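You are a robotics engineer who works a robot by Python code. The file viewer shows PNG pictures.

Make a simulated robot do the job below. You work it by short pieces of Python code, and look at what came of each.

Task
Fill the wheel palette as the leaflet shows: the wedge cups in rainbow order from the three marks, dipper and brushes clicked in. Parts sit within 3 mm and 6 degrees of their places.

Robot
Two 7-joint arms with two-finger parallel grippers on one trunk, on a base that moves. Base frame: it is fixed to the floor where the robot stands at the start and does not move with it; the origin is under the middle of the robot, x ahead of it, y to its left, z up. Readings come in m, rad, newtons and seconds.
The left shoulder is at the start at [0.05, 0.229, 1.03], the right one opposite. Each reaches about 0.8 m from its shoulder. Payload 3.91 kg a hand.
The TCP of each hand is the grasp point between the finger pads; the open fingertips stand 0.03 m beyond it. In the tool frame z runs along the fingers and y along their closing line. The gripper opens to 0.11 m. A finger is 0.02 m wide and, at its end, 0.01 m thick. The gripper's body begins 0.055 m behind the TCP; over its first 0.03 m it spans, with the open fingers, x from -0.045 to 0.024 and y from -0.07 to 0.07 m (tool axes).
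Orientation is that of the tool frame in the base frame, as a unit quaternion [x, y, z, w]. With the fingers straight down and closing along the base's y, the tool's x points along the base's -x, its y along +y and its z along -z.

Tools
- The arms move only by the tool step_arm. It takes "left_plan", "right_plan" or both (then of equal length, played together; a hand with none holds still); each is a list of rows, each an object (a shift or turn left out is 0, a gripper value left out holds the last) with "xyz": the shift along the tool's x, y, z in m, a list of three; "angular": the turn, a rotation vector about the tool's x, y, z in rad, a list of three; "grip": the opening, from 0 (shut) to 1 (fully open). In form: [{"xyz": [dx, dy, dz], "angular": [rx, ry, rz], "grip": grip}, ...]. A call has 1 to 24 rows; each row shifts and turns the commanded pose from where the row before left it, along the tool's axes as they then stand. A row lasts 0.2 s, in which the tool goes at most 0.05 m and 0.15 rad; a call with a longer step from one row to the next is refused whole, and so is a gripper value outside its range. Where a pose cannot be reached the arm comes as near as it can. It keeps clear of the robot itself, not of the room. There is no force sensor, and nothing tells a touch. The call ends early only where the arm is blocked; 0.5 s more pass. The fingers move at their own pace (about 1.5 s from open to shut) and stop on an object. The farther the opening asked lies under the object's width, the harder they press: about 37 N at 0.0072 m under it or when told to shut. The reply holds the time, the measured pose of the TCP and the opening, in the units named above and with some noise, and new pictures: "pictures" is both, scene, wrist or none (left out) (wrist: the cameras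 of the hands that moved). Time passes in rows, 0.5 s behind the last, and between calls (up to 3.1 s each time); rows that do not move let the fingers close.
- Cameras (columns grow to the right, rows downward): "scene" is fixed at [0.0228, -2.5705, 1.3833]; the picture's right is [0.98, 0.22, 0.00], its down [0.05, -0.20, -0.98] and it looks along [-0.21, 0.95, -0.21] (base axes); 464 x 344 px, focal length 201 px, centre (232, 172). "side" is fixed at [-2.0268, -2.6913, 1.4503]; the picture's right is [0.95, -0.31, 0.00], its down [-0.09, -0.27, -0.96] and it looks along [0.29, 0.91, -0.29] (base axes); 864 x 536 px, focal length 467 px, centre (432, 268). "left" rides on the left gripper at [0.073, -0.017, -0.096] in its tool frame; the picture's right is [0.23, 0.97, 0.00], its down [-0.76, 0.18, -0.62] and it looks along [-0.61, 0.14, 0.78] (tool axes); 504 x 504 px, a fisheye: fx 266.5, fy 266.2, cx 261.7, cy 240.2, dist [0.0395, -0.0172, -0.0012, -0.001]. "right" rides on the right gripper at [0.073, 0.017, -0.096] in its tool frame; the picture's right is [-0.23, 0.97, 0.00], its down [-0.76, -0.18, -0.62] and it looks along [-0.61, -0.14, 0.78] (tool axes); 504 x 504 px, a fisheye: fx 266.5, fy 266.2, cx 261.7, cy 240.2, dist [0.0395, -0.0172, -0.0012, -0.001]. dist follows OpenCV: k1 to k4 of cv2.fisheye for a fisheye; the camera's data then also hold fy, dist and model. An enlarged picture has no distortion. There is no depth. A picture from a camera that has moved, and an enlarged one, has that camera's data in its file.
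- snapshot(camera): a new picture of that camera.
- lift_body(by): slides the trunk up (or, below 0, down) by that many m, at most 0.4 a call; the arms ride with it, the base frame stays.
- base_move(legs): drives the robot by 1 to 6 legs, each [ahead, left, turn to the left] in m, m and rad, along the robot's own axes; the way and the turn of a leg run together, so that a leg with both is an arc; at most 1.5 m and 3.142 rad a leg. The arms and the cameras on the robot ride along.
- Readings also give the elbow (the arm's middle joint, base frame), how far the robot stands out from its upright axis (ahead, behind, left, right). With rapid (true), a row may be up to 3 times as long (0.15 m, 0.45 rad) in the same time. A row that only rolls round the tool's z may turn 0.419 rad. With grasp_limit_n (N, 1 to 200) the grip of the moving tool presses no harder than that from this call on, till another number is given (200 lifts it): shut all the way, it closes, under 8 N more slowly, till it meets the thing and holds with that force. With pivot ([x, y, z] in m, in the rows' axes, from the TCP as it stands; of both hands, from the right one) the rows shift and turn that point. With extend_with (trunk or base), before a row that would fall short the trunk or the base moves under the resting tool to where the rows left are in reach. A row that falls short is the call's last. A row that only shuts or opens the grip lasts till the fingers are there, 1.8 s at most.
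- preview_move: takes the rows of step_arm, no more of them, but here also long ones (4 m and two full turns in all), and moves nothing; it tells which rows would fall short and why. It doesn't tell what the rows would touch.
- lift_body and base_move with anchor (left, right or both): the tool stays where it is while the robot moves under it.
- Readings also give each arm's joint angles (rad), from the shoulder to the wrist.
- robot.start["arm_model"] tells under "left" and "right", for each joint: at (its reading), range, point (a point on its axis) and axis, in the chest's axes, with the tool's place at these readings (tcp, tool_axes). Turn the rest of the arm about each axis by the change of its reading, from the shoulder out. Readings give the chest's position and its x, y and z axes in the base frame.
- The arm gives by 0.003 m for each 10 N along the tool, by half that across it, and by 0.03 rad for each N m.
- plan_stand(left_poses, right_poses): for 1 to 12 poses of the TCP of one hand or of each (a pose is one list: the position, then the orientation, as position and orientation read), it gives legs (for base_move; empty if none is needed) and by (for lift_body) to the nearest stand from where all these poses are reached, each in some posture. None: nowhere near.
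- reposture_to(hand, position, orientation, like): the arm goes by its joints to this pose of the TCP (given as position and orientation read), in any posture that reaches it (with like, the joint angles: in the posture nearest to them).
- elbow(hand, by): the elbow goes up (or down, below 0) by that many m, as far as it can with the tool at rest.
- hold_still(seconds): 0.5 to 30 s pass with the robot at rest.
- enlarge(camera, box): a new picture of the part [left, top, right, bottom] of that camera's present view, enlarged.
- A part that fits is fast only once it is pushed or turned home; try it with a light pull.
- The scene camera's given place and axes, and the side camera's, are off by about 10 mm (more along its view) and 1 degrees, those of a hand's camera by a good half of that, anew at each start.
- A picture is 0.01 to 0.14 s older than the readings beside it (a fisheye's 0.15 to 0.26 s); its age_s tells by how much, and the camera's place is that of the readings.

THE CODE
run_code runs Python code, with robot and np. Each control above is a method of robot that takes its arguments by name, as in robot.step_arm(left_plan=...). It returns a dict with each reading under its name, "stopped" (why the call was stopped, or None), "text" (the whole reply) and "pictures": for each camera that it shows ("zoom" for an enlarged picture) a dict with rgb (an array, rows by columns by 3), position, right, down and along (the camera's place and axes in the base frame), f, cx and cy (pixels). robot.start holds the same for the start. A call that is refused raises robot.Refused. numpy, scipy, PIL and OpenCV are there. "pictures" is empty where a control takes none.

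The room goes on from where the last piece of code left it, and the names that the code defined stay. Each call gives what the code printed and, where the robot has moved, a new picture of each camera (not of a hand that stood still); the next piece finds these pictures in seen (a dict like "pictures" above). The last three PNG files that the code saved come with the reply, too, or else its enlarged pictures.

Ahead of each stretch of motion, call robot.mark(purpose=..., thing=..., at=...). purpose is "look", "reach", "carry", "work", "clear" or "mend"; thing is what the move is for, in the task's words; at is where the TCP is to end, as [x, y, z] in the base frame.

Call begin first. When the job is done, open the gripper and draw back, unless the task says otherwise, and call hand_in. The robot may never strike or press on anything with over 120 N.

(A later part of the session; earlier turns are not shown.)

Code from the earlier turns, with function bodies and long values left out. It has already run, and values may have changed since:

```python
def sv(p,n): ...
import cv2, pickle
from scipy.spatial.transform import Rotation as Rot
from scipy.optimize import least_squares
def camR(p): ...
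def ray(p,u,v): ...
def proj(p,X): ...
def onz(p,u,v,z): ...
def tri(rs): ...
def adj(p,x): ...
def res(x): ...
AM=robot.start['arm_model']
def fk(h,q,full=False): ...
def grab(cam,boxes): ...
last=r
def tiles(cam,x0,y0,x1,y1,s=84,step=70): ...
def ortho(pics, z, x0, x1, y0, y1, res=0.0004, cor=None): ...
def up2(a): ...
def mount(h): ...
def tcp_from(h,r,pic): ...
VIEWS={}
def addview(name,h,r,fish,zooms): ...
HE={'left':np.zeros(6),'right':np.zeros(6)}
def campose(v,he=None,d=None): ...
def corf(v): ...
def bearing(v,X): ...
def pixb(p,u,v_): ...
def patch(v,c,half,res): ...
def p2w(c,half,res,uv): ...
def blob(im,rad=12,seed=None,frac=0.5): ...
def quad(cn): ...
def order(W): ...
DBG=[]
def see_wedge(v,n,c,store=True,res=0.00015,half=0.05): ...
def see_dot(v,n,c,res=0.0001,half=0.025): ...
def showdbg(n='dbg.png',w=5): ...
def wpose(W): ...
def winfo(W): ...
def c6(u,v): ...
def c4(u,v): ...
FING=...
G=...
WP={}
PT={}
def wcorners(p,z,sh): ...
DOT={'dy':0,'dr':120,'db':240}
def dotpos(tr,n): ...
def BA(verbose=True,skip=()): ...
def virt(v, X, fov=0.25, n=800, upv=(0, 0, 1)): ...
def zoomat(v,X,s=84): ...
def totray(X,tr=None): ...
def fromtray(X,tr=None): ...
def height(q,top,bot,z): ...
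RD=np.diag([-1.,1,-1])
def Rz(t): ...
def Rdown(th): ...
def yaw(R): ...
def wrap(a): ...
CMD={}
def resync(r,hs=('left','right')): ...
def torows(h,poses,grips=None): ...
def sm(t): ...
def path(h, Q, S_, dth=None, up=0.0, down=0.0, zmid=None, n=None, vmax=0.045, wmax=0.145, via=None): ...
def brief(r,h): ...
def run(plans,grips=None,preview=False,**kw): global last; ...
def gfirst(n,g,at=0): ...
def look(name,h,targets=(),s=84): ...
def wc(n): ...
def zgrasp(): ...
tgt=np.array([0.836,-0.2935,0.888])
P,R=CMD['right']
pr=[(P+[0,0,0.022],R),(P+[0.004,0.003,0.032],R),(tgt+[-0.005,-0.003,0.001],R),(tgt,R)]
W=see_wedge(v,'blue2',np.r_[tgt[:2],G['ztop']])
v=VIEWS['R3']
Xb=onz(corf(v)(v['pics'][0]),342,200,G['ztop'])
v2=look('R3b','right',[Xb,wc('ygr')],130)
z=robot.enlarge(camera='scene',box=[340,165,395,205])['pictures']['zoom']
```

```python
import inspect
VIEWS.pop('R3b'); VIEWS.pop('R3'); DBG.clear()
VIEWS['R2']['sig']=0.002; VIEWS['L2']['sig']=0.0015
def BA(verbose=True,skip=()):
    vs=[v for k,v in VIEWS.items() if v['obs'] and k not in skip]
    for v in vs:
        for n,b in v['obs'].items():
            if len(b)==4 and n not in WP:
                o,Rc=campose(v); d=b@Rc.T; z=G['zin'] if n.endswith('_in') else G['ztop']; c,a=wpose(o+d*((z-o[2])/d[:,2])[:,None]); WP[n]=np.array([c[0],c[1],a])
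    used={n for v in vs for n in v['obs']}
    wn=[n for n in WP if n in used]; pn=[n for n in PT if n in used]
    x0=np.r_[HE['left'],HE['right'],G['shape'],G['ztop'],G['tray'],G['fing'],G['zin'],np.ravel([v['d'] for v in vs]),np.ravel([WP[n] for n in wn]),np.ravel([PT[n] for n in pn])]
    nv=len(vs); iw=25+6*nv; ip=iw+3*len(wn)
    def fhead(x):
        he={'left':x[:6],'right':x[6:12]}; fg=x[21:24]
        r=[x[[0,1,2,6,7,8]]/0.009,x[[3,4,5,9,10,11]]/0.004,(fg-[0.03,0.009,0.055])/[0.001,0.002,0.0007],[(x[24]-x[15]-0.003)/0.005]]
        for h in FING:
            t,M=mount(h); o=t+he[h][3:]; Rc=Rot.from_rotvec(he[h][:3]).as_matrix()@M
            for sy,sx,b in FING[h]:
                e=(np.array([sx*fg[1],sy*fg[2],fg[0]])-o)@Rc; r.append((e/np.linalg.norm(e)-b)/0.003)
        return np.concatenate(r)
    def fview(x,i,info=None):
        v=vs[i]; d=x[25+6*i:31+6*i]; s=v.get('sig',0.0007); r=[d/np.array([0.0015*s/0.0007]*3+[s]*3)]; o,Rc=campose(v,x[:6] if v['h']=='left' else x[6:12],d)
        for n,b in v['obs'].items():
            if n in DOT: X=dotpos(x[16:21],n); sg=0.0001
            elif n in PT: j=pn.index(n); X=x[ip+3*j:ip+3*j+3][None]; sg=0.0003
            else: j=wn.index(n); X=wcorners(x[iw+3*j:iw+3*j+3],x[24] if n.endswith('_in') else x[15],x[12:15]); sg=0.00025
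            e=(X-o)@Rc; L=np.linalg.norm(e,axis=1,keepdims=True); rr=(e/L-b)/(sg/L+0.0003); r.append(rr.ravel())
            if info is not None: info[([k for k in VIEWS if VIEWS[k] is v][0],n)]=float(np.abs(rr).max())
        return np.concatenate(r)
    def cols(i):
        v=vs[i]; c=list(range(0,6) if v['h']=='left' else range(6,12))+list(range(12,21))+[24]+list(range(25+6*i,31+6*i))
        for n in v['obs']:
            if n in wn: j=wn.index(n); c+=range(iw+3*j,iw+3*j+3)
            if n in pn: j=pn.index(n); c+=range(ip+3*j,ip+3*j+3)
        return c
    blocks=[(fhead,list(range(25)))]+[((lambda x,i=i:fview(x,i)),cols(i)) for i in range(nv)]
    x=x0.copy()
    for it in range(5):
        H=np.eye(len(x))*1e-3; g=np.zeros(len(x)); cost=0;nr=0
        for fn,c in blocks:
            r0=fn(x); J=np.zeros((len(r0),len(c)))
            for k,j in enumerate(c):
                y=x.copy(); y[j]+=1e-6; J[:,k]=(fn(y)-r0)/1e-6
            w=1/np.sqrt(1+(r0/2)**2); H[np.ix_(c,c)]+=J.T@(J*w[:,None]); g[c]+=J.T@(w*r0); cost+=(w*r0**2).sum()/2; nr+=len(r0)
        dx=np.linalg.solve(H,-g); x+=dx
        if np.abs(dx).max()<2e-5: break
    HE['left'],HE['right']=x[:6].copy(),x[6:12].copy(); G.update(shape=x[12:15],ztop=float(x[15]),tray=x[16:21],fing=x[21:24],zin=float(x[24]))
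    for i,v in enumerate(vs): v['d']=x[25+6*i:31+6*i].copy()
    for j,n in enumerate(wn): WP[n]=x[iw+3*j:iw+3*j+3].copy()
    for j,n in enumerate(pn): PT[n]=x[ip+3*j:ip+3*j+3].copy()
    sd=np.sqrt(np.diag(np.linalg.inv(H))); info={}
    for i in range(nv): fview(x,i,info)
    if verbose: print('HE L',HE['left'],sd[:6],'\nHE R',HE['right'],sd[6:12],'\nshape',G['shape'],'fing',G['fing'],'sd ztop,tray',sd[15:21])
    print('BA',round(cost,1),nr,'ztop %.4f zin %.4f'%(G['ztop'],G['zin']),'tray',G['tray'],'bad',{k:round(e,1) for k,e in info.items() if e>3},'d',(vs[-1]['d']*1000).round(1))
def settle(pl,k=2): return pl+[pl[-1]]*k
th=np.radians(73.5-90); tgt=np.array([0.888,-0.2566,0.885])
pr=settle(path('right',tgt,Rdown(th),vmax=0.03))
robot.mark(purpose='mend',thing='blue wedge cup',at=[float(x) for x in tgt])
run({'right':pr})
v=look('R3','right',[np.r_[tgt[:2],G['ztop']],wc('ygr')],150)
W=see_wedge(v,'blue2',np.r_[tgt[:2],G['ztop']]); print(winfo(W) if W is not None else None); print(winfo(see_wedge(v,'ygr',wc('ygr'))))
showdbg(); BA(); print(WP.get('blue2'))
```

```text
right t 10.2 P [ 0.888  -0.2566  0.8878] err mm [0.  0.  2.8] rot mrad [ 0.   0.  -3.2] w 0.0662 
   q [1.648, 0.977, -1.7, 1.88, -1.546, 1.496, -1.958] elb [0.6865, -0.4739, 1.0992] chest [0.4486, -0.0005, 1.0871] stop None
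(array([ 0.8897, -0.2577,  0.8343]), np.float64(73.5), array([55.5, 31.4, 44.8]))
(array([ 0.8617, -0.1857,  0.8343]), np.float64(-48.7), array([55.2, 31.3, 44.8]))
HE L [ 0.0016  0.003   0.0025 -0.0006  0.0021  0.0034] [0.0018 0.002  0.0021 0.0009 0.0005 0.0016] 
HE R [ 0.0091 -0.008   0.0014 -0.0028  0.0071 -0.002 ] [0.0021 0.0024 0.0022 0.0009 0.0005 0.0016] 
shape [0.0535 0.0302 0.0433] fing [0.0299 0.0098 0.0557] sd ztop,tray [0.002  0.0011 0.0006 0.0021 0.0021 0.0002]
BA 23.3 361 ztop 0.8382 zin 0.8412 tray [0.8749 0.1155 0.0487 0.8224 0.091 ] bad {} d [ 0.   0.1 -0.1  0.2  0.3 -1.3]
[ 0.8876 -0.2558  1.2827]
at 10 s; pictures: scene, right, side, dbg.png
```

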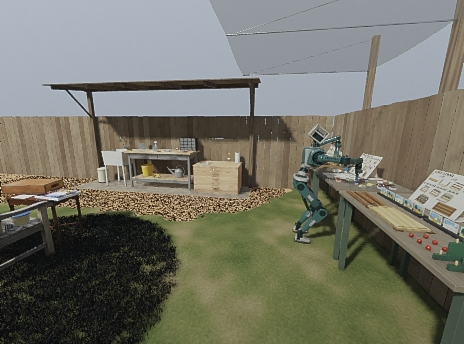

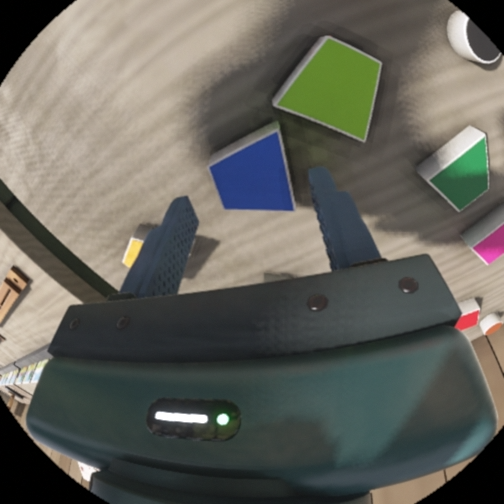

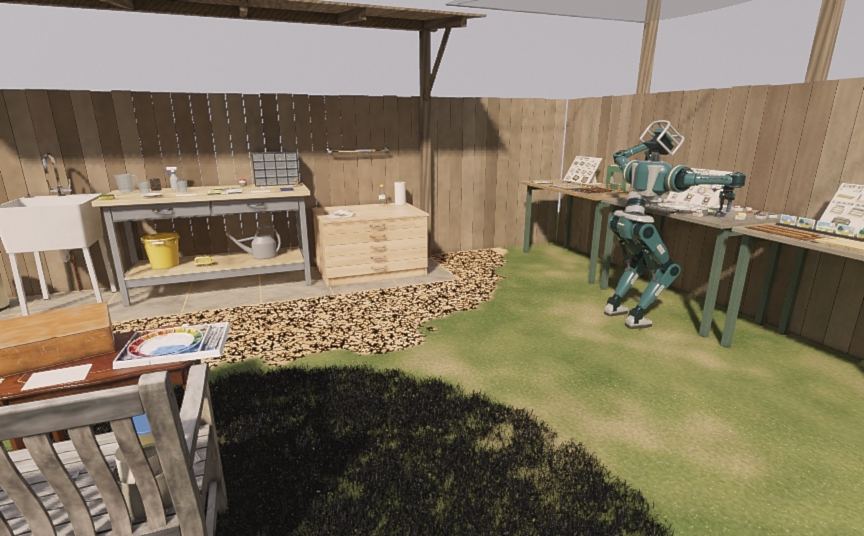

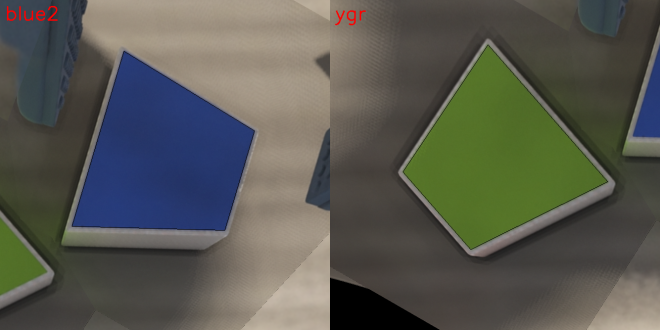

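```python
VIEWS['R2']['sig']=0.004; VIEWS['L2']['sig']=0.002; VIEWS['R3']['sig']=0.001
def look(name,h,targets=(),s=84,usecmd=True):
    f=robot.snapshot(camera=h)['pictures'][h]; v=addview(name,h,last,f,[])
    if usecmd and np.linalg.norm(v['P']-CMD[h][0])<0.004: v['P']=(2*v['P']+CMD[h][0])/3
    for X in targets: zoomat(v,X,s)
    return v
BA(False)
th=WP['blue2'][2]-np.pi/2
pr=settle(path('right',np.r_[WP['blue2'][:2],0.8605],Rdown(th),vmax=0.02),1)
robot.mark(purpose='reach',thing='blue wedge cup',at=[float(x) for x in pr[-1][0]])
run({'right':pr})
v=look('R4','right',[wc('blue2'),wc('ygr')],170)
W=see_wedge(v,'blue2',wc('blue2')); print(winfo(W) if W is not None else None)
W2=see_wedge(v,'ygr',wc('ygr')); print(winfo(W2) if W2 is not None else None)
if W is not None and np.linalg.norm(W.mean(0)[:2]-CMD['right'][0][:2])<0.004:
    run({'right':[CMD['right']]},{'right':[0.0]},grasp_limit_n=20)
    BA()
    v=look('R5','right',[wc('blue2')],170)
    W=see_wedge(v,'blue2',wc('blue2'),store=False); print(winfo(W) if W is not None else None,WP['blue2'])
    sv(v['pics'][-1],'a.png')
showdbg()
```

```text
BA 21.3 361 ztop 0.8380 zin 0.8410 tray [0.8751 0.1156 0.0489 0.8223 0.091 ] bad {} d [ 0.2  0.1 -0.2  0.4  0.5 -1.7]
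right t 11.2 P [ 0.8895 -0.2546  0.8618] err mm [1.7 1.  1.3] rot mrad [ 0.   0.  -3.1] w 0.0662 
   q [1.599, 0.969, -1.719, 1.871, -1.59, 1.447, -1.953] elb [0.6886, -0.4753, 1.088] chest [0.4486, -0.0005, 1.0871] stop None
(array([ 0.8868, -0.2551,  0.838 ]), np.float64(73.4), array([52.9, 30. , 42.7]))
(array([ 0.8602, -0.1865,  0.838 ]), np.float64(-48.7), array([52.6, 29.8, 42.7]))
right t 12.7 P [ 0.8897 -0.2541  0.8622] err mm [1.9 1.5 1.7] rot mrad [ 0.   0.  -3.1] w 0.0459 
   q [1.6, 0.969, -1.717, 1.873, -1.59, 1.449, -1.953] elb [0.6886, -0.4753, 1.088] chest [0.4486, -0.0005, 1.0871] stop None
HE L [ 0.0011  0.003   0.0025 -0.0009  0.0021  0.0039] [0.0018 0.0021 0.0021 0.0009 0.0005 0.0015] 
HE R [ 0.0086 -0.0076  0.0013 -0.0031  0.0069 -0.0017] [0.0021 0.0023 0.0022 0.0009 0.0005 0.0016] 
shape [0.0535 0.0303 0.0433] fing [0.0299 0.0098 0.0555] sd ztop,tray [0.0019 0.0011 0.0006 0.0021 0.0021 0.0002]
BA 22.2 391 ztop 0.8365 zin 0.8395 tray [0.8754 0.1158 0.0487 0.821  0.0912] bad {} d [0.1 0.  0.1 0.1 0.  0.6]
(array([ 0.8882, -0.2555,  0.8365]), np.float64(73.4), array([54.4, 30.8, 43.9])) [ 0.8879 -0.2559  1.282 ]
at 13 s; pictures: scene, right, side, a.png, dbg.png
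```

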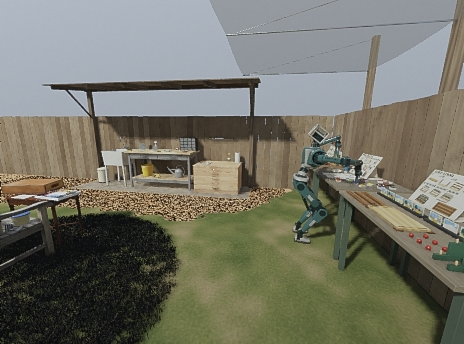

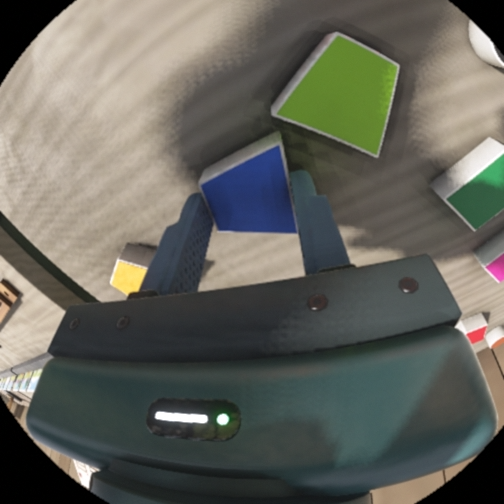

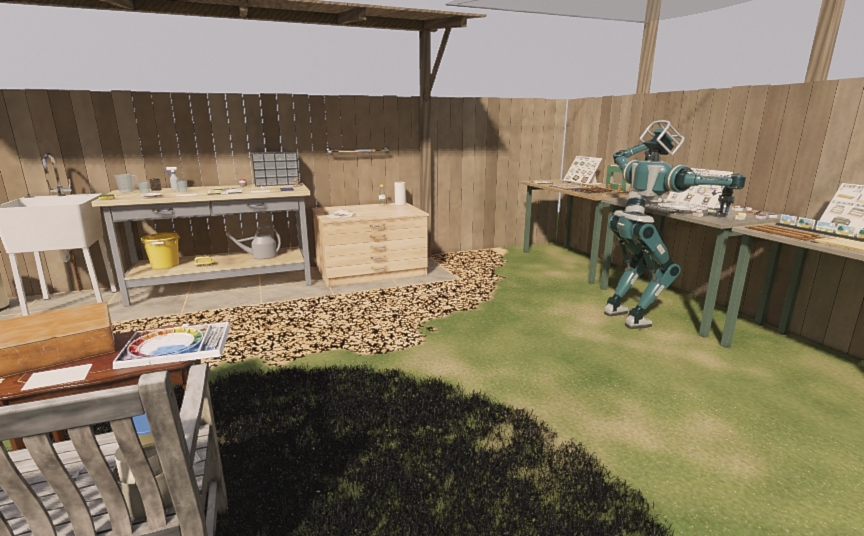

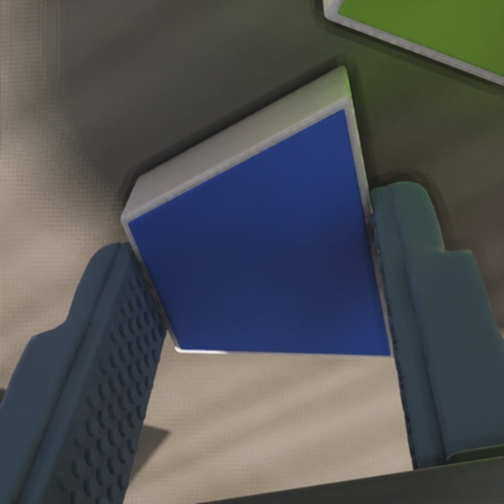

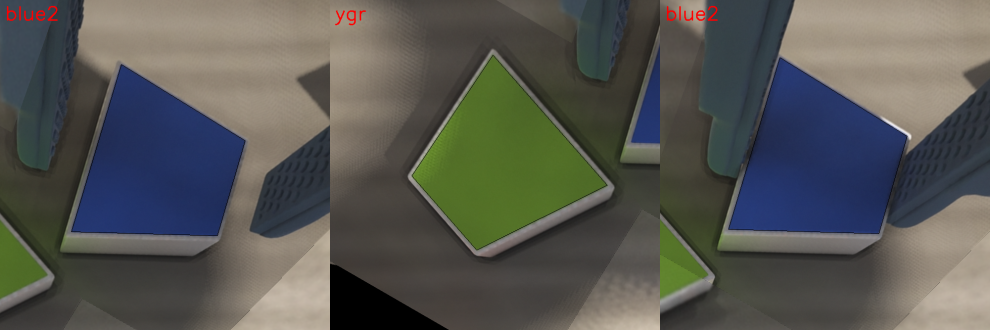

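```python
def vpose(v): return v['P']+v['d'][3:],Rot.from_rotvec(v['d'][:3]).as_matrix()@v['R']
def pnp(v,W,six=False):
    # wedge pose in the tool frame from the seen corners W (world points on any plane)
    b=bearing(v,W); h=v['h']; t,M=mount(h); o=t+HE[h][3:]; Rc=Rot.from_rotvec(HE[h][:3]).as_matrix()@M
    P,R=vpose(v); c,a=wpose(W); m=wcorners([0,0,0],0,G['shape'])
    def T(x): return (Rot.from_rotvec(np.r_[x[4:6],0]).as_matrix() if six else np.eye(3))@RD@Rz(x[3])
    def f(x):
        e=(x[:3]+m@T(x).T-o)@Rc; return (e/np.linalg.norm(e,axis=1,keepdims=True)-b).ravel()*1000
    so=least_squares(f,np.r_[R.T@(c-P),a-yaw(R),[0,0] if six else []]); return so.x,np.abs(so.fun).max()
for k in ('R4','R5'):
    v=VIEWS[k]; W=see_wedge(v,'blue2',wc('blue2'),store=False); print(k,v['P'],v['pics'][0]['position'],v['pics'][0]['age_s'],pnp(v,W),pnp(v,W,True))
DBG.clear()
IH,_=pnp(v,W)
SL=dict(yel=0,yor=30,org=60,ror=90,red=120,mag=150,vio=180,ind=210,blue=240,teal=270,gr=300,ygr=330)
RHO=0.0913
def slot(n):
    tr=G['tray']; a=tr[2]-np.radians(SL[n]); return np.array([tr[0]+RHO*np.cos(a),tr[1]+RHO*np.sin(a),a])
def place_pose(n,IH,ztop):
    s=slot(n); th=s[2]-IH[3]; R=Rdown(th); return np.r_[s[:2],ztop]-R@IH[:3],R
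Q,R_=place_pose('blue',IH,G['tray'][3]+0.018+0.019); print(Q,np.degrees(yaw(R_)))
pr=settle(path('right',Q,R_,up=0.05,down=0.03))
run({'right':pr},preview=True);
```

```text
R4 [ 0.8891 -0.2556  0.861 ] [ 0.8251 -0.2193  0.9568] 0.223 (array([ 0.0012, -0.0007,  0.0249,  1.5733]), np.float64(0.692013095626054)) (array([ 0.0011, -0.0007,  0.0251,  1.5735,  0.0004, -0.0064]), np.float64(0.6197054082467401))
R5 [ 0.8888 -0.2553  0.8616] [ 0.824  -0.2189  0.9581] 0.219 (array([ 0.0015, -0.    ,  0.0232,  1.5719]), np.float64(0.8369950158207407)) (array([ 0.0014, -0.    ,  0.0233,  1.5723, -0.001 , -0.0033]), np.float64(0.7678701604595384))
[0.8272 0.1934 0.8813] 32.723524620073924
16 rows every row is in reach
at 13 s; pictures: scene, side
```

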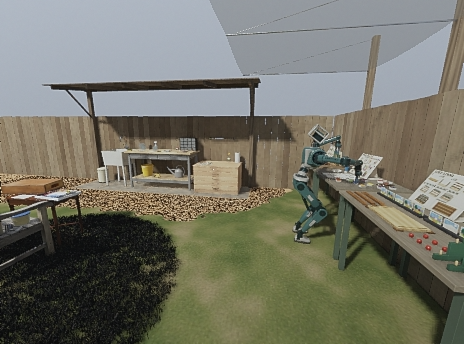

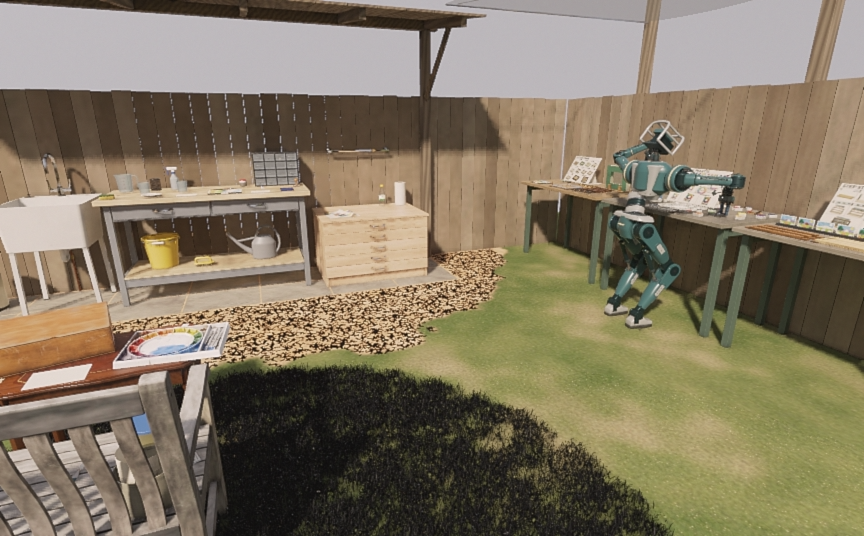

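```python
VIEWS['R3']['sig']=0.002; VIEWS['R4']['sig']=0.002
v=VIEWS['R5']; zoomat(v,wc('ygr'),170); print(winfo(see_wedge(v,'ygr',wc('ygr')))); BA(False); DBG.clear()
W=see_wedge(v,'blue2',wc('blue2'),store=False); IH,_=pnp(v,W); print(IH); DBG.clear()
def still():
    global last
    last=robot.hold_still(seconds=0.5)
Q,R_=place_pose('blue',IH,G['tray'][3]+0.018+0.020)
pr=path('right',Q,R_,up=0.05,down=0.03)
robot.mark(purpose='carry',thing='blue wedge cup',at=[float(x) for x in Q-[0,0,0.02]])
run({'right':pr}); still(); brief(last,'right')
v=look('R6','right',[np.r_[slot('blue')[:2],0.86],dotpos(G['tray'],'dy')[0],dotpos(G['tray'],'dr')[0],np.r_[slot('blue')[:2],0.82]],150)
sv(v['pics'][1],'a.png')
```

```text
(array([ 0.8606, -0.186 ,  0.8365]), np.float64(-48.7), array([54.1, 30.7, 43.9]))
BA 21.1 409 ztop 0.8376 zin 0.8406 tray [0.875  0.1156 0.0485 0.822  0.091 ] bad {} d [-0.1 -0.1 -0.1  0.3  0.1 -0.4]
[0.0018 0.0001 0.0228 1.5716]
right t 16.0 P [0.8269 0.194  0.8842] err mm [-0.3  0.8  1.4] rot mrad [-4.4  0.8 -1.7] w 0.0459 
   q [1.585, -0.367, -1.635, 1.122, -1.529, 1.518, -2.229] elb [0.7797, -0.1052, 1.0889] chest [0.449, -0.0008, 1.0877] stop None
right t 16.5 P [0.827 0.194 0.884] err mm [-0.2  0.8  1.2] rot mrad [-4.4  0.8 -1.7] w 0.0459 
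   q [1.585, -0.367, -1.635, 1.122, -1.529, 1.518, -2.227] elb [0.7797, -0.1052, 1.0889] chest [0.449, -0.0008, 1.0877] stop None
at 16 s; pictures: scene, right, side, a.png
```

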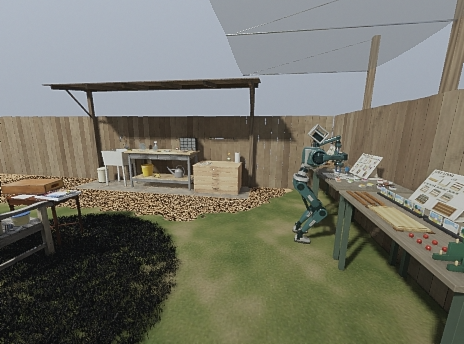

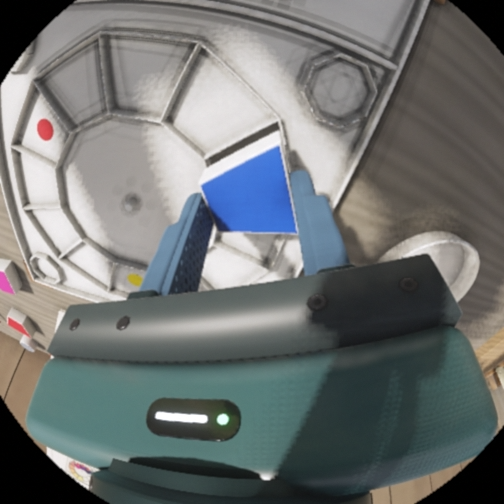

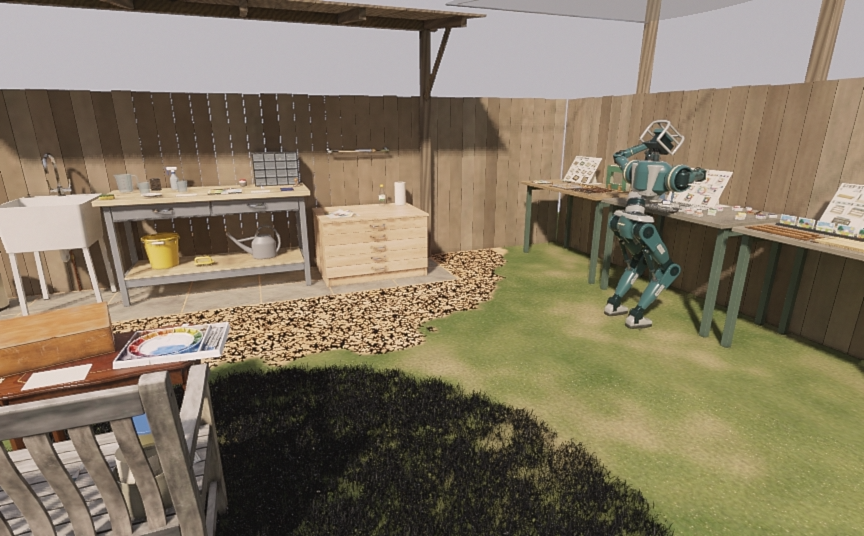

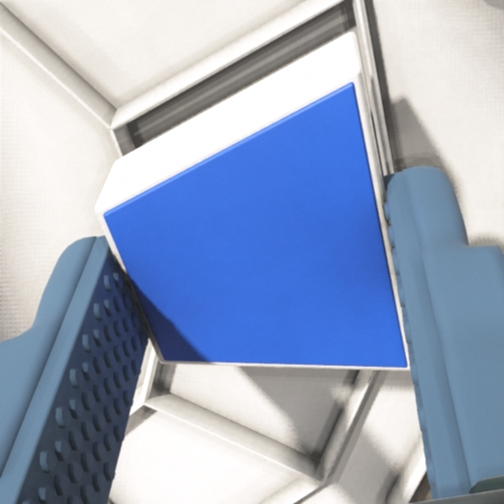

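```python
RI,RO,HW=0.0662,0.1164,0.007
def vert(k,outer,tr=None):
    a=np.radians(15+30*k); r=(RO if outer else RI)/np.cos(np.pi/12); return fromtray([r*np.cos(a),r*np.sin(a),HW],tr)
def w2p(c,half,res,X): X=np.asarray(X); return np.stack([(c[1]+half-X[...,1])/res,(c[0]+half-X[...,0])/res],-1)
def ridgeview(v,c,half=0.075,res=0.00015,name='a.png',extra=None):
    c=np.r_[c[:2],G['tray'][3]+HW]; im=patch(v,c,half,res)
    def line(A,B,col=(255,0,0)):
        for t in np.linspace(0,1,9):
            p=w2p(c,half,res,A+(B-A)*t); cv2.circle(im,tuple((p*16).astype(int)),26 if 0<t<1 else 40,col,-1,cv2.LINE_AA,4)
    for k in range(12):
        line(vert(k,0),vert(k,1)); line(vert(k,0),vert(k+1,0)); line(vert(k,1),vert(k+1,1))
    if extra is not None:
        for k in range(len(extra)): line(extra[k-1],extra[k],(0,160,0))
    if name: sv(im,name)
    v['rv']=(c,half,res); return im
v=VIEWS['R6']
for X in (vert(5,0),vert(5,1),vert(4,1),vert(4,0),vert(6,1)): zoomat(v,X,100)
print(see_dot(v,'dr',dotpos(G['tray'],'dr')[0]),dotpos(G['tray'],'dr'))
DBG.clear()
ridgeview(v,slot('blue')[:2]+[-0.02,-0.03],0.085,0.00015);
```

```text
(array([0.8335, 0.034 , 0.822 ]), array([0.0167, 0.0171])) [[0.8334 0.0347 0.822 ]]
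at 16 s; pictures: a.png
```

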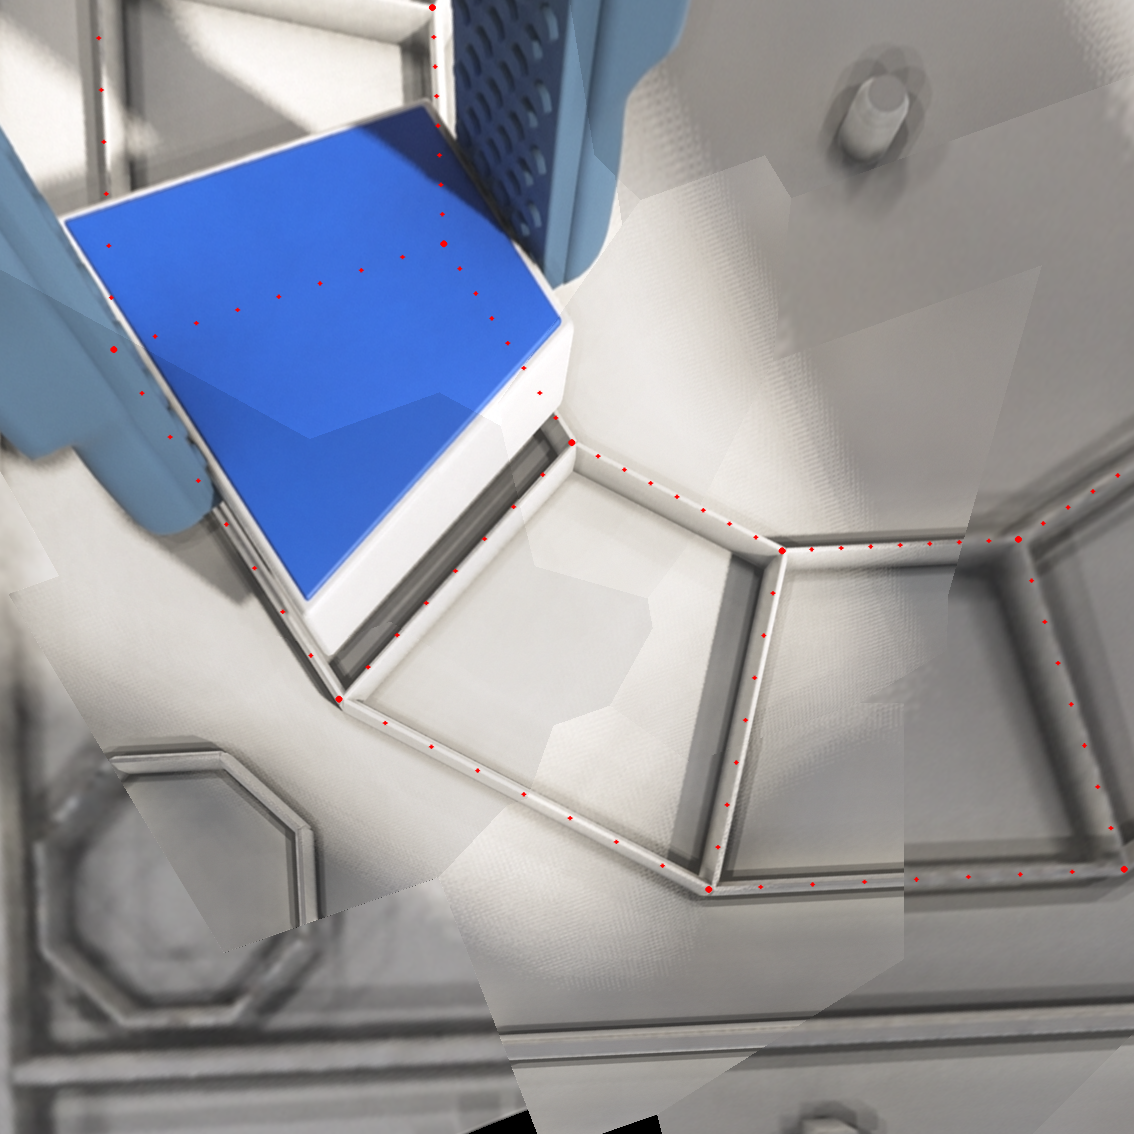

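```python
v=VIEWS['R6']; BA(False)
def held(v,IH):
    P,R=vpose(v); c=P+R@IH[:3]; W=see_wedge(v,'held',c,store=False); x,e=pnp(v,W); DBG.pop(); return x,e
IH,e=held(v,IH); print(IH,e)
def finalpose(v,h,n,IH,dxy=(0,0),dz=-0.0005):
    # commanded pose that brings the held wedge into its pocket, as a step from the pose of view v
    P,R=vpose(v); c=P+R@IH[:3]; s=slot(n); da=wrap(s[2]-(yaw(R)+IH[3]))
    d=np.r_[s[:2]+dxy,G['tray'][3]+0.0185+dz]-c; print('step mm',(d*1000).round(1),'turn deg',round(np.degrees(da),2))
    return CMD[h][0]+d,Rz(da)@CMD[h][1]
def lower(h,Q,S_,fr=(0.3,0.55,0.8,1.0)):
    P,R=CMD[h]; return [(np.r_[Q[:2],P[2]+(Q[2]-P[2])*f],S_) for f in fr]
c,half,res=v['rv']
Q,R_=finalpose(v,'right','blue',IH,dxy=(-0.0001,-0.0003))
robot.mark(purpose='carry',thing='blue wedge cup',at=[float(x) for x in Q])
run({'right':lower('right',Q,R_)}); still(); brief(last,'right')
v=look('R7','right',[np.r_[slot('blue')[:2],0.835],dotpos(G['tray'],'dr')[0]],150)
IH2,e=held(v,IH); P,R=vpose(v); print(IH2,e,P+R@IH2[:3],slot('blue'))
W=see_wedge(v,'held',P+R@IH2[:3],store=False); print(pnp(v,W,True)); DBG.clear()
sv(v['pics'][1],'a.png')
```

```text
BA 21.3 418 ztop 0.8378 zin 0.8408 tray [0.875  0.1155 0.0486 0.8222 0.091 ] bad {} d [ 0.1 -0.   0.   0.   0.2 -0.1]
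[0.0015 0.0001 0.0231 1.5724] 1.1289872275628
step mm [ -0.1  -0.6 -20.1] turn deg 0.06
right t 17.5 P [0.8273 0.1927 0.8655] err mm [0.2 0.1 2.9] rot mrad [-4.4  0.8 -0.3] w 0.0459 
   q [1.553, -0.367, -1.663, 1.117, -1.546, 1.489, -2.234] elb [0.7803, -0.1038, 1.0798] chest [0.4476, -0.0021, 1.088] stop None
right t 18.0 P [0.8274 0.1928 0.8655] err mm [0.3 0.2 2.9] rot mrad [-4.4  0.8 -0.3] w 0.0459 
   q [1.553, -0.367, -1.663, 1.119, -1.546, 1.489, -2.234] elb [0.7803, -0.1038, 1.0798] chest [0.4478, -0.0019, 1.0879] stop None
[0.0015 0.0001 0.0231 1.5726] 0.9023611704011836 [0.8259 0.1917 0.8415] [ 0.8255  0.1923 -4.1402]
(array([ 0.0015,  0.0001,  0.0231,  1.5733, -0.0033, -0.0023]), np.float64(0.770776009323626))
at 18 s; pictures: scene, right, side, a.png
```

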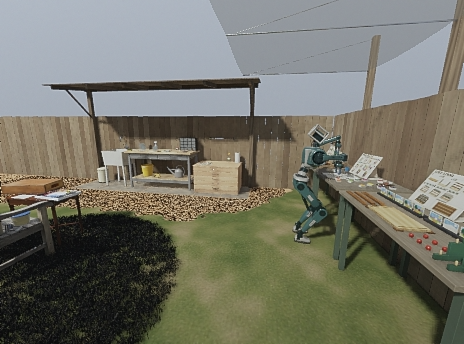

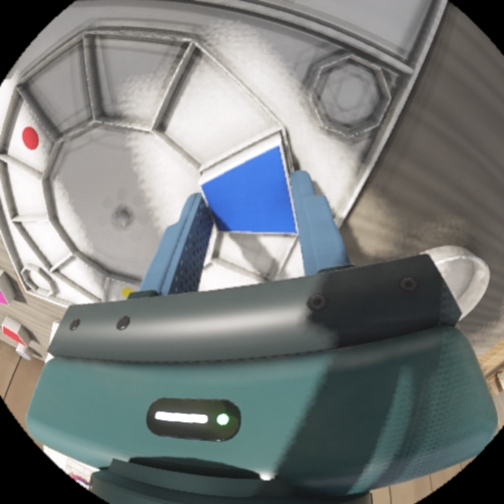

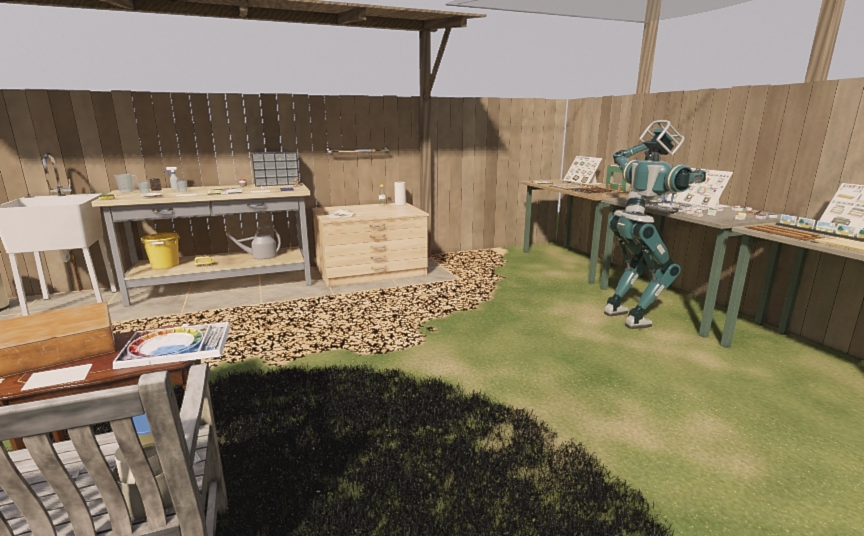

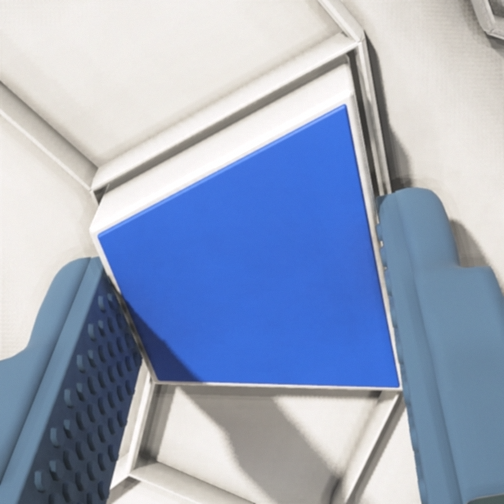

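```python
v=VIEWS['R7']
for X in (vert(5,0),vert(5,1),vert(4,1),vert(4,0)): zoomat(v,X,100)
print(see_dot(v,'dr',dotpos(G['tray'],'dr')[0]),dotpos(G['tray'],'dr')); DBG.clear()
ridgeview(v,slot('blue')[:2]+[-0.02,-0.03],0.085,0.00015);
def fkw(h,r):
    P,R=fk(h,r[h+'_joint angles']); A=np.array(r['chest axes']); return A@P+r['chest position'],A@R
for k in ('R4','R5','R6','R7'):
    vv=VIEWS[k]; print(k,vv['r']['right_position'],vv['pics'][0]['position']-vv['R']@mount('right')[0],fkw('right',vv['r'])[0],fk('right',vv['r']['right_joint angles'])[0])
print(CMD['right'][0])
```

```text
(array([0.833 , 0.0354, 0.8222]), array([0.0167, 0.0171])) [[0.8333 0.0346 0.8222]]
R4 [0.8895, -0.2546, 0.8618] [ 0.89   -0.2565  0.8607] [ 0.8916 -0.2501  0.862 ] [ 0.4416 -0.252  -0.2251]
R5 [0.8897, -0.2541, 0.8622] [ 0.8889 -0.2561  0.862 ] [ 0.8914 -0.2497  0.863 ] [ 0.4415 -0.2516 -0.2241]
R6 [0.827, 0.194, 0.884] [0.8262 0.1925 0.8838] [0.825  0.1982 0.8842] [ 0.3771  0.1969 -0.2035]
R7 [0.8274, 0.1928, 0.8655] [0.8272 0.1921 0.8656] [0.8236 0.1966 0.8659] [ 0.377   0.1965 -0.2218]
[0.8271 0.1926 0.8626]
at 18 s; pictures: a.png
```

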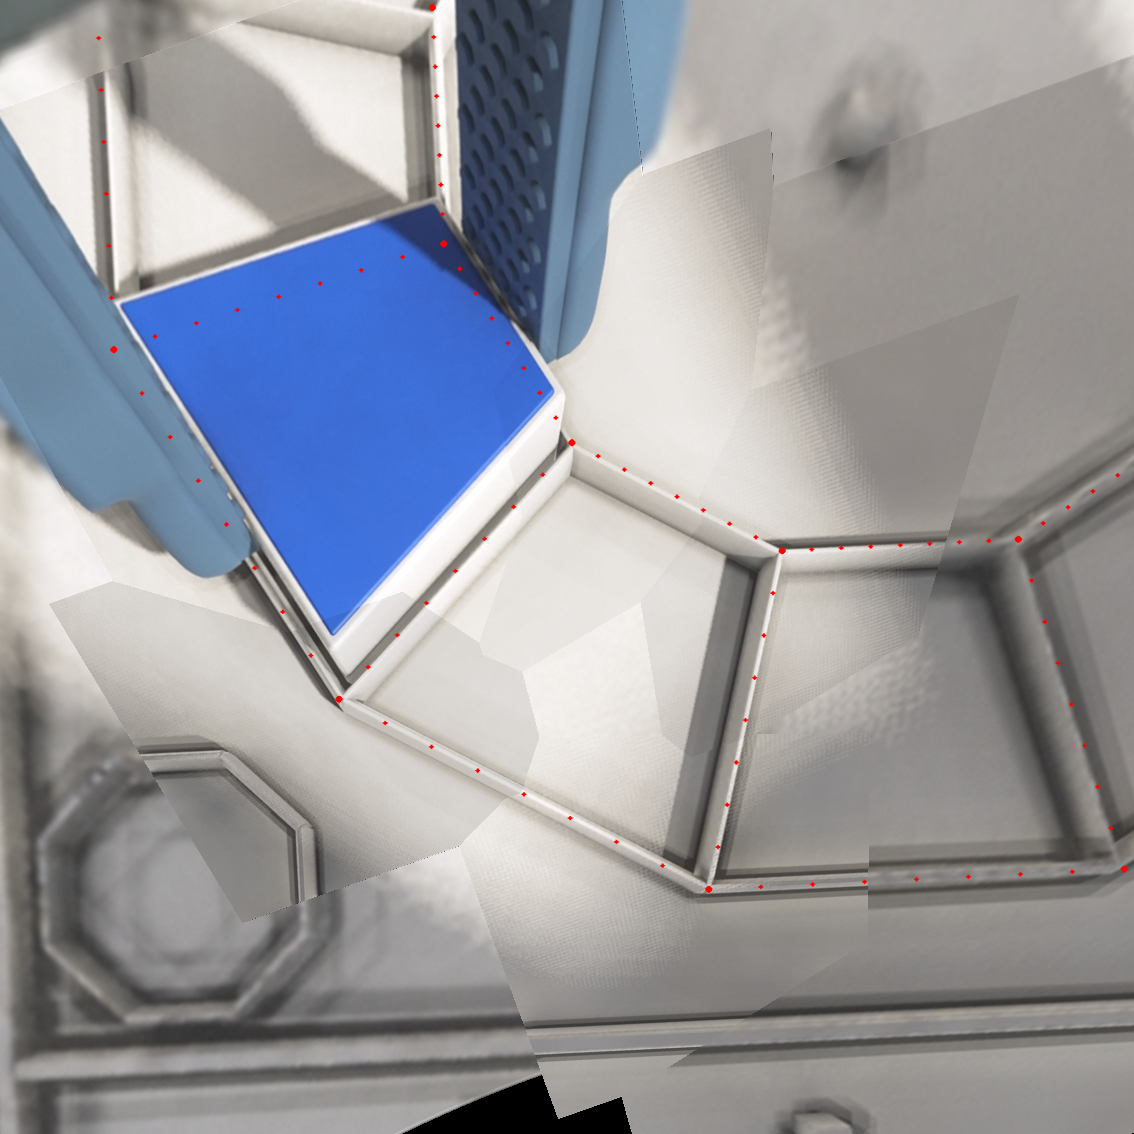

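```python
CMD['right']=(CMD['right'][0]+[0.0003,0.0004,0.0012],CMD['right'][1])
def ik(h,P,R,q0,chest,A,ez=None,it=60):
    # target in the base frame; keeps the elbow near height ez (base frame)
    Pc=A.T@(P-chest); Rc=A.T@R; q=np.array(q0,float); lo,hi=np.array(AM[h]['range']).T
    for _ in range(it):
        p,Rr,pts,ax=fk(h,q,True); e=np.r_[Pc-p,Rot.from_matrix(Rc@Rr.T).as_rotvec()*0.3]
        J=np.vstack([np.cross(ax,p-pts).T,ax.T*0.3])
        if ez is not None:
            Je=np.zeros(7); Je[:3]=np.cross(ax[:3],pts[3]-pts[:3])[:,2]; J=np.vstack([J,Je*0.05]); e=np.r_[e,0.05*(ez-chest[2]-pts[3,2])]
        dq=J.T@np.linalg.solve(J@J.T+1e-5*np.eye(len(e)),e); dq*=min(1,0.3/max(np.abs(dq).max(),1e-9)); q+=dq
        q[:6]=np.clip(q[:6],lo[:6],hi[:6])
        if np.abs(dq).max()<1e-4: break
    p,Rr,pts,ax=fk(h,q,True); return q,np.linalg.norm(Pc-p)+0.3*np.linalg.norm(Rot.from_matrix(Rc@Rr.T).as_rotvec()),A@pts[3]+chest
def stand(b=None):
    if b is None: A=np.array(last['chest axes']); return np.array(last['chest position']),Rz(np.arctan2(A[0,1],A[0,0]))
    return np.array([b[0],b[1],b[3] if len(b)>3 else last['chest position'][2]]),Rz(b[2])
def q7at(h,P,th,b=None):
    ch,A=stand(b); q0=[1.6,0.6,-1.65,1.6,-1.55,1.5,0] if h=='right' else [1.6,0.6,-1.65,1.6,1.55,-1.5,0]
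    q,e,el=ik(h,np.asarray(P,float),Rdown(th),q0,ch,A,ez=ch[2]); q[6]=wrap(q[6]); return q,e
def options(h,Pp,ap,Ps,as_,b=None,b2=None):
    sg=-1 if h=='right' else 1; out=[]; qn=last[h+'_joint angles'][6]
    for s in (1,-1):
        t1=ap-s*np.pi/2; t2=as_-s*np.pi/2; q1,e1=q7at(h,Pp,t1,b); q2,e2=q7at(h,Ps,t2,b2 or b)
        print('s',s,'th %.0f -> %.0f'%(np.degrees(wrap(t1)),np.degrees(wrap(t2))),'q7 %.2f -> %.2f -> %.2f'%(qn,q1[6],q2[6]),'total %.2f'%(abs(q1[6]-qn)+abs(q2[6]-q1[6])),'err %.3f %.3f'%(e1,e2),'q2,q4',q1[[1,3]].round(2),q2[[1,3]].round(2))
def turn_to(h,P,th):
    # signed turn about the vertical that keeps joint 7 in range
    q,e=q7at(h,P,th); qn=last[h+'_joint angles'][6]; q0,_=q7at(h,CMD[h][0],yaw(CMD[h][1])); d=wrap(th-yaw(CMD[h][1])); 
    qa,_=q7at(h,P,yaw(CMD[h][1])); base=qn+wrap(qa[6]-q0[6]); sg=-1 if h=='right' else 1
    return min([d-2*np.pi,d,d+2*np.pi],key=lambda x:abs(base+sg*x))
print(q7at('right',CMD['right'][0],yaw(CMD['right'][1])),last['right_joint angles'])
B=(0.48,-0.05,0.4)
WP['vio']=np.array([1.06,-0.39,0.5])
for n,b in [('yel',None),('red',B),('ror',None),('org',None),('yor',None),('ind',B),('mag',B),('ygr',B),('gr',B)]:
    print(n,WP[n]); s=slot(n); options('right',np.r_[WP[n][:2],0.87],WP[n][2],np.r_[s[:2],0.87],s[2],b)
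WP.pop('vio');
```

```text
(array([ 1.5803, -0.3716, -1.7037,  1.1133, -1.5023,  1.4525, -2.2392]), np.float64(9.057503255947012e-09)) [1.553, -0.367, -1.663, 1.119, -1.546, 1.489, -2.234]
yel [ 1.0131 -0.2925  2.3891]
s 1 th 47 -> -87 q7 -2.23 -> 2.83 -> -0.63 total 8.53 err 0.000 0.000 q2,q4 [0.72 1.23] [-0.31  0.7 ]
s -1 th -133 -> 93 q7 -2.23 -> -0.31 -> 2.52 total 4.75 err 0.000 0.000 q2,q4 [0.72 1.23] [-0.31  0.7 ]
red [ 1.1806 -0.1113 -0.2161]
s 1 th -102 -> 153 q7 -2.23 -> -0.74 -> 2.43 total 4.66 err 0.000 0.000 q2,q4 [0.55 0.76] [0.49 2.04]
s -1 th 78 -> -27 q7 -2.23 -> 2.40 -> -0.71 total 7.75 err 0.000 0.000 q2,q4 [0.55 0.77] [0.49 2.04]
ror [ 0.7511 -0.091  -0.1199]
s 1 th -97 -> -177 q7 -2.23 -> 0.23 -> 1.34 total 3.57 err 0.000 0.000 q2,q4 [0.6  2.28] [0.17 1.56]
s -1 th 83 -> 3 q7 -2.23 -> -2.91 -> -1.80 total 1.79 err 0.000 0.000 q2,q4 [0.6  2.28] [0.17 1.56]
org [ 0.7357 -0.1927  3.0787]
s 1 th 86 -> -147 q7 -2.23 -> 3.07 -> 0.66 total 7.70 err 0.000 0.000 q2,q4 [1.02 2.45] [0.08 1.32]
s -1 th -94 -> 33 q7 -2.23 -> -0.08 -> -2.48 total 4.56 err 0.000 0.000 q2,q4 [1.02 2.45] [0.08 1.32]
yor [ 0.9078 -0.3627  0.4506]
s 1 th -64 -> -117 q7 -2.23 -> -1.46 -> 0.01 total 2.24 err 0.000 0.000 q2,q4 [1.13 1.7 ] [-0.09  1.02]
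s -1 th 116 -> 63 q7 -2.23 -> 1.68 -> -3.13 total 8.73 err 0.000 0.000 q2,q4 [1.13 1.7 ] [-0.09  1.02]
ind [ 1.1721 -0.3793 -0.1972]
s 1 th -101 -> 63 q7 -2.23 -> -1.20 -> -2.23 total 2.07 err 0.000 0.000 q2,q4 [1.05 0.83] [0.07 1.68]
s -1 th 79 -> -117 q7 -2.23 -> 1.95 -> 0.91 total 5.21 err 0.000 0.000 q2,q4 [1.05 0.83] [0.07 1.68]
mag [ 1.0454 -0.0817 -2.8642]
s 1 th 106 -> 123 q7 -2.23 -> 2.45 -> 3.07 total 5.30 err 0.000 0.000 q2,q4 [0.81 1.57] [0.35 2.02]
s -1 th -74 -> -57 q7 -2.23 -> -0.69 -> -0.07 total 2.16 err 0.000 0.000 q2,q4 [0.81 1.57] [0.35 2.02]
ygr [ 0.8605 -0.186  -0.8507]
s 1 th -139 -> -57 q7 -2.23 -> 0.76 -> -0.66 total 4.41 err 0.000 0.000 q2,q4 [1.35 2.42] [0.1  1.18]
s -1 th 41 -> 123 q7 -2.23 -> -2.38 -> 2.48 total 5.02 err 0.000 0.000 q2,q4 [1.35 2.42] [0.1  1.19]
gr [ 0.955  -0.1178 -2.8694]
s 1 th 106 -> -27 q7 -2.23 -> 2.68 -> -1.11 total 8.70 err 0.000 0.000 q2,q4 [1.03 2.  ] [-0.    1.16]
s -1 th -74 -> 153 q7 -2.23 -> -0.47 -> 2.03 total 4.27 err 0.000 0.000 q2,q4 [1.03 2.  ] [-0.    1.16]
at 18 s; pictures: none, as the robot has not moved
```

```python
NAME=dict(yel='yellow',yor='yellow-orange',org='orange',ror='red-orange',red='red',mag='magenta',vio='violet',ind='indigo',blue='blue',teal='teal',gr='green',ygr='yellow-green')
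ZT=0.839; ZI=0.842; GD=0.008; OPEN=0.6; NV=[10]
def vn(h): NV[0]+=1; return h[0].upper()+str(NV[0])
def fl(X): return [round(float(x),4) for x in X]
def release(h,thing,g=OPEN):
    robot.mark(purpose='clear',thing=thing,at=fl(CMD[h][0]+[0,0,0.04]))
    run({h:[CMD[h]]},{h:[g]})
def hover(h,n,s,up=0.05,key=None,extra=(),via=None):
    key=key or n; w=WP[key]; th=w[2]-s*np.pi/2; Q=np.r_[w[:2],ZT+0.05]
    pl=path(h,Q,Rdown(th),dth=turn_to(h,Q,th),up=up,down=0.02,via=via)
    robot.mark(purpose='reach',thing=NAME[n]+' wedge cup',at=fl(Q-[0,0,0.028]))
    run({h:pl}); still(); return measure(h,key,extra)
def measure(h,key,extra=()):
    v=look(vn(h),h,[wc(key)]+[wc(k) for k in extra],150)
    W=see_wedge(v,key,wc(key),store=False)
    if W is None: print('NOT FOUND'); return None
    c,a=wpose(W); print(key,winfo(W),'shift mm',((c[:2]-WP[key][:2])*1000).round(1))
    if np.linalg.norm(c[:2]-WP[key][:2])>0.005 or np.abs(winfo(W)[2]-G['shape']*1000).max()>2.5: print('MOVED?'); return None
    v['obs'][key]=bearing(v,W)
    for k in extra:
        W2=see_wedge(v,k,wc(k),store=False)
        if W2 is not None and np.abs(winfo(W2)[2]-G['shape']*1000).max()<2 and np.linalg.norm(W2.mean(0)[:2]-WP[k][:2])<0.004: v['obs'][k]=bearing(v,W2)
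        else: print('skip',k)
    BA(False); return v
def grasp(h,n,v,key=None):
    key=key or n; P,R=vpose(v); w=WP[key]; da=(w[2]-np.pi/2-yaw(R)+np.pi/2)%np.pi-np.pi/2
    Q=CMD[h][0]+np.r_[w[:2],G['ztop']-GD+0.03]-P; S_=Rz(da)@CMD[h][1]; print('grasp at',Q)
    robot.mark(purpose='reach',thing=NAME[n]+' wedge cup',at=fl(Q))
    r=run({h:lower(h,Q,S_,(0.3,0.7,0.93,1.0))})
    v=look(vn(h),h,[wc(key)],170); W=see_wedge(v,key,wc(key),store=False)
    if W is None or np.linalg.norm(W.mean(0)[:2]-w[:2])>0.004 or r[h+'_position'][2]-Q[2]>0.004: print('NOT AS EXPECTED'); return None
    r=run({h:[CMD[h]]},{h:[0.0]},grasp_limit_n=20)
    v=look(vn(h),h,[wc(key)],170); W=see_wedge(v,key,wc(key),store=False); IH,e=pnp(v,W); print('in hand',IH,round(e,2))
    return IH if abs(r[h+'_grip_width']-0.046)<0.002 else None
def carry(h,n,IH,up=0.045,via=None):
    Q,R_=place_pose(n,IH,ZI+0.026)
    pl=path(h,Q,R_,dth=turn_to(h,Q,yaw(R_)),up=up,down=0.022,via=via)
    robot.mark(purpose='carry',thing=NAME[n]+' wedge cup',at=fl(Q-[0,0,0.026]))
    run({h:pl}); still(); return inspect_slot(h,n,IH)
def inspect_slot(h,n,IH):
    s=slot(n); v=look(vn(h),h,[np.r_[s[:2],ZI+0.026]],150); P,R=vpose(v); xc=R[:,0]
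    c=np.r_[s[:2],G['tray'][3]+HW]+0.035*xc
    for dx in (-0.025,0.025):
        for dy in (-0.03,0.03): zoomat(v,c+dx*xc+dy*R[:,1],110)
    IH2,e=held(v,IH); print('in hand',IH2,round(e,2)); v['IH']=IH2
    for k in PLACED:
        X=wc(k+'_in') if k+'_in' in WP else np.r_[slot(k)[:2],G['zin']]; uv=proj(corf(v)(v['pics'][0]),X)
        if uv[1]<215 and np.hypot(*(uv-252))<235 and (uv[1]<150 or abs(uv[0]-250)>130):
            zoomat(v,X,150); W=see_wedge(v,k+'_in',X,store=False)
            if W is not None and np.abs(winfo(W)[2]-G['shape']*1000).max()<1.5: v['obs'][k+'_in']=bearing(v,W); print(' saw',k,winfo(W),'off mm',((W.mean(0)[:2]-slot(k)[:2])*1000).round(1))
    for k,sn in (('dy','yel'),('dr','red')):
        if sn in PLACED or sn==n: continue
        X=dotpos(G['tray'],k)[0]; uv=proj(corf(v)(v['pics'][0]),X)
        if uv[1]<250 and np.hypot(*(uv-252))<245 and (uv[1]<150 or abs(uv[0]-250)>130):
            zoomat(v,X,70); d=see_dot(v,k,X); print(' dot',k,d,X)
            if d is None or np.abs(d[1]-0.0171).max()>0.0012: v['obs'].pop(k,None)
    DBG.clear()
    if v['obs']: BA(False)
    ridgeview(v,c-0.01*xc,0.06,0.00015); return v
PLACED=['blue']
release('right','blue wedge cup')
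v=hover('right','yel',-1,extra=['yor']); showdbg()
```

```text
right t 18.8 P [0.8278 0.1931 0.864 ] err mm [0.4 0.1 0.2] rot mrad [-4.4  0.8 -0.3] w 0.0659 
   q [1.55, -0.365, -1.667, 1.121, -1.548, 1.485, -2.232] elb [0.7816, -0.0991, 1.0812] chest [0.45, -0.001, 1.0876] stop None
right t 24.1 P [ 1.0129 -0.2933  0.8907] err mm [-0.2 -0.8  1.7] rot mrad [0.  0.  5.1] w 0.0659 
   q [1.644, 0.723, -1.721, 1.243, -1.485, 1.494, -0.314] elb [0.7439, -0.4221, 1.0989] chest [0.4483, -0.0012, 1.0865] stop None
yel (array([ 1.0125, -0.2935,  0.8378]), np.float64(136.6), array([54.2, 30.6, 44. ])) shift mm [-0.6 -1. ]
skip yor
BA 23.8 445 ztop 0.8381 zin 0.8411 tray [0.875  0.1154 0.0483 0.8222 0.091 ] bad {} d [ 0.1 -0.1  0.2 -0.   0.3 -1. ]
at 25 s; pictures: scene, right, side, dbg.png
```

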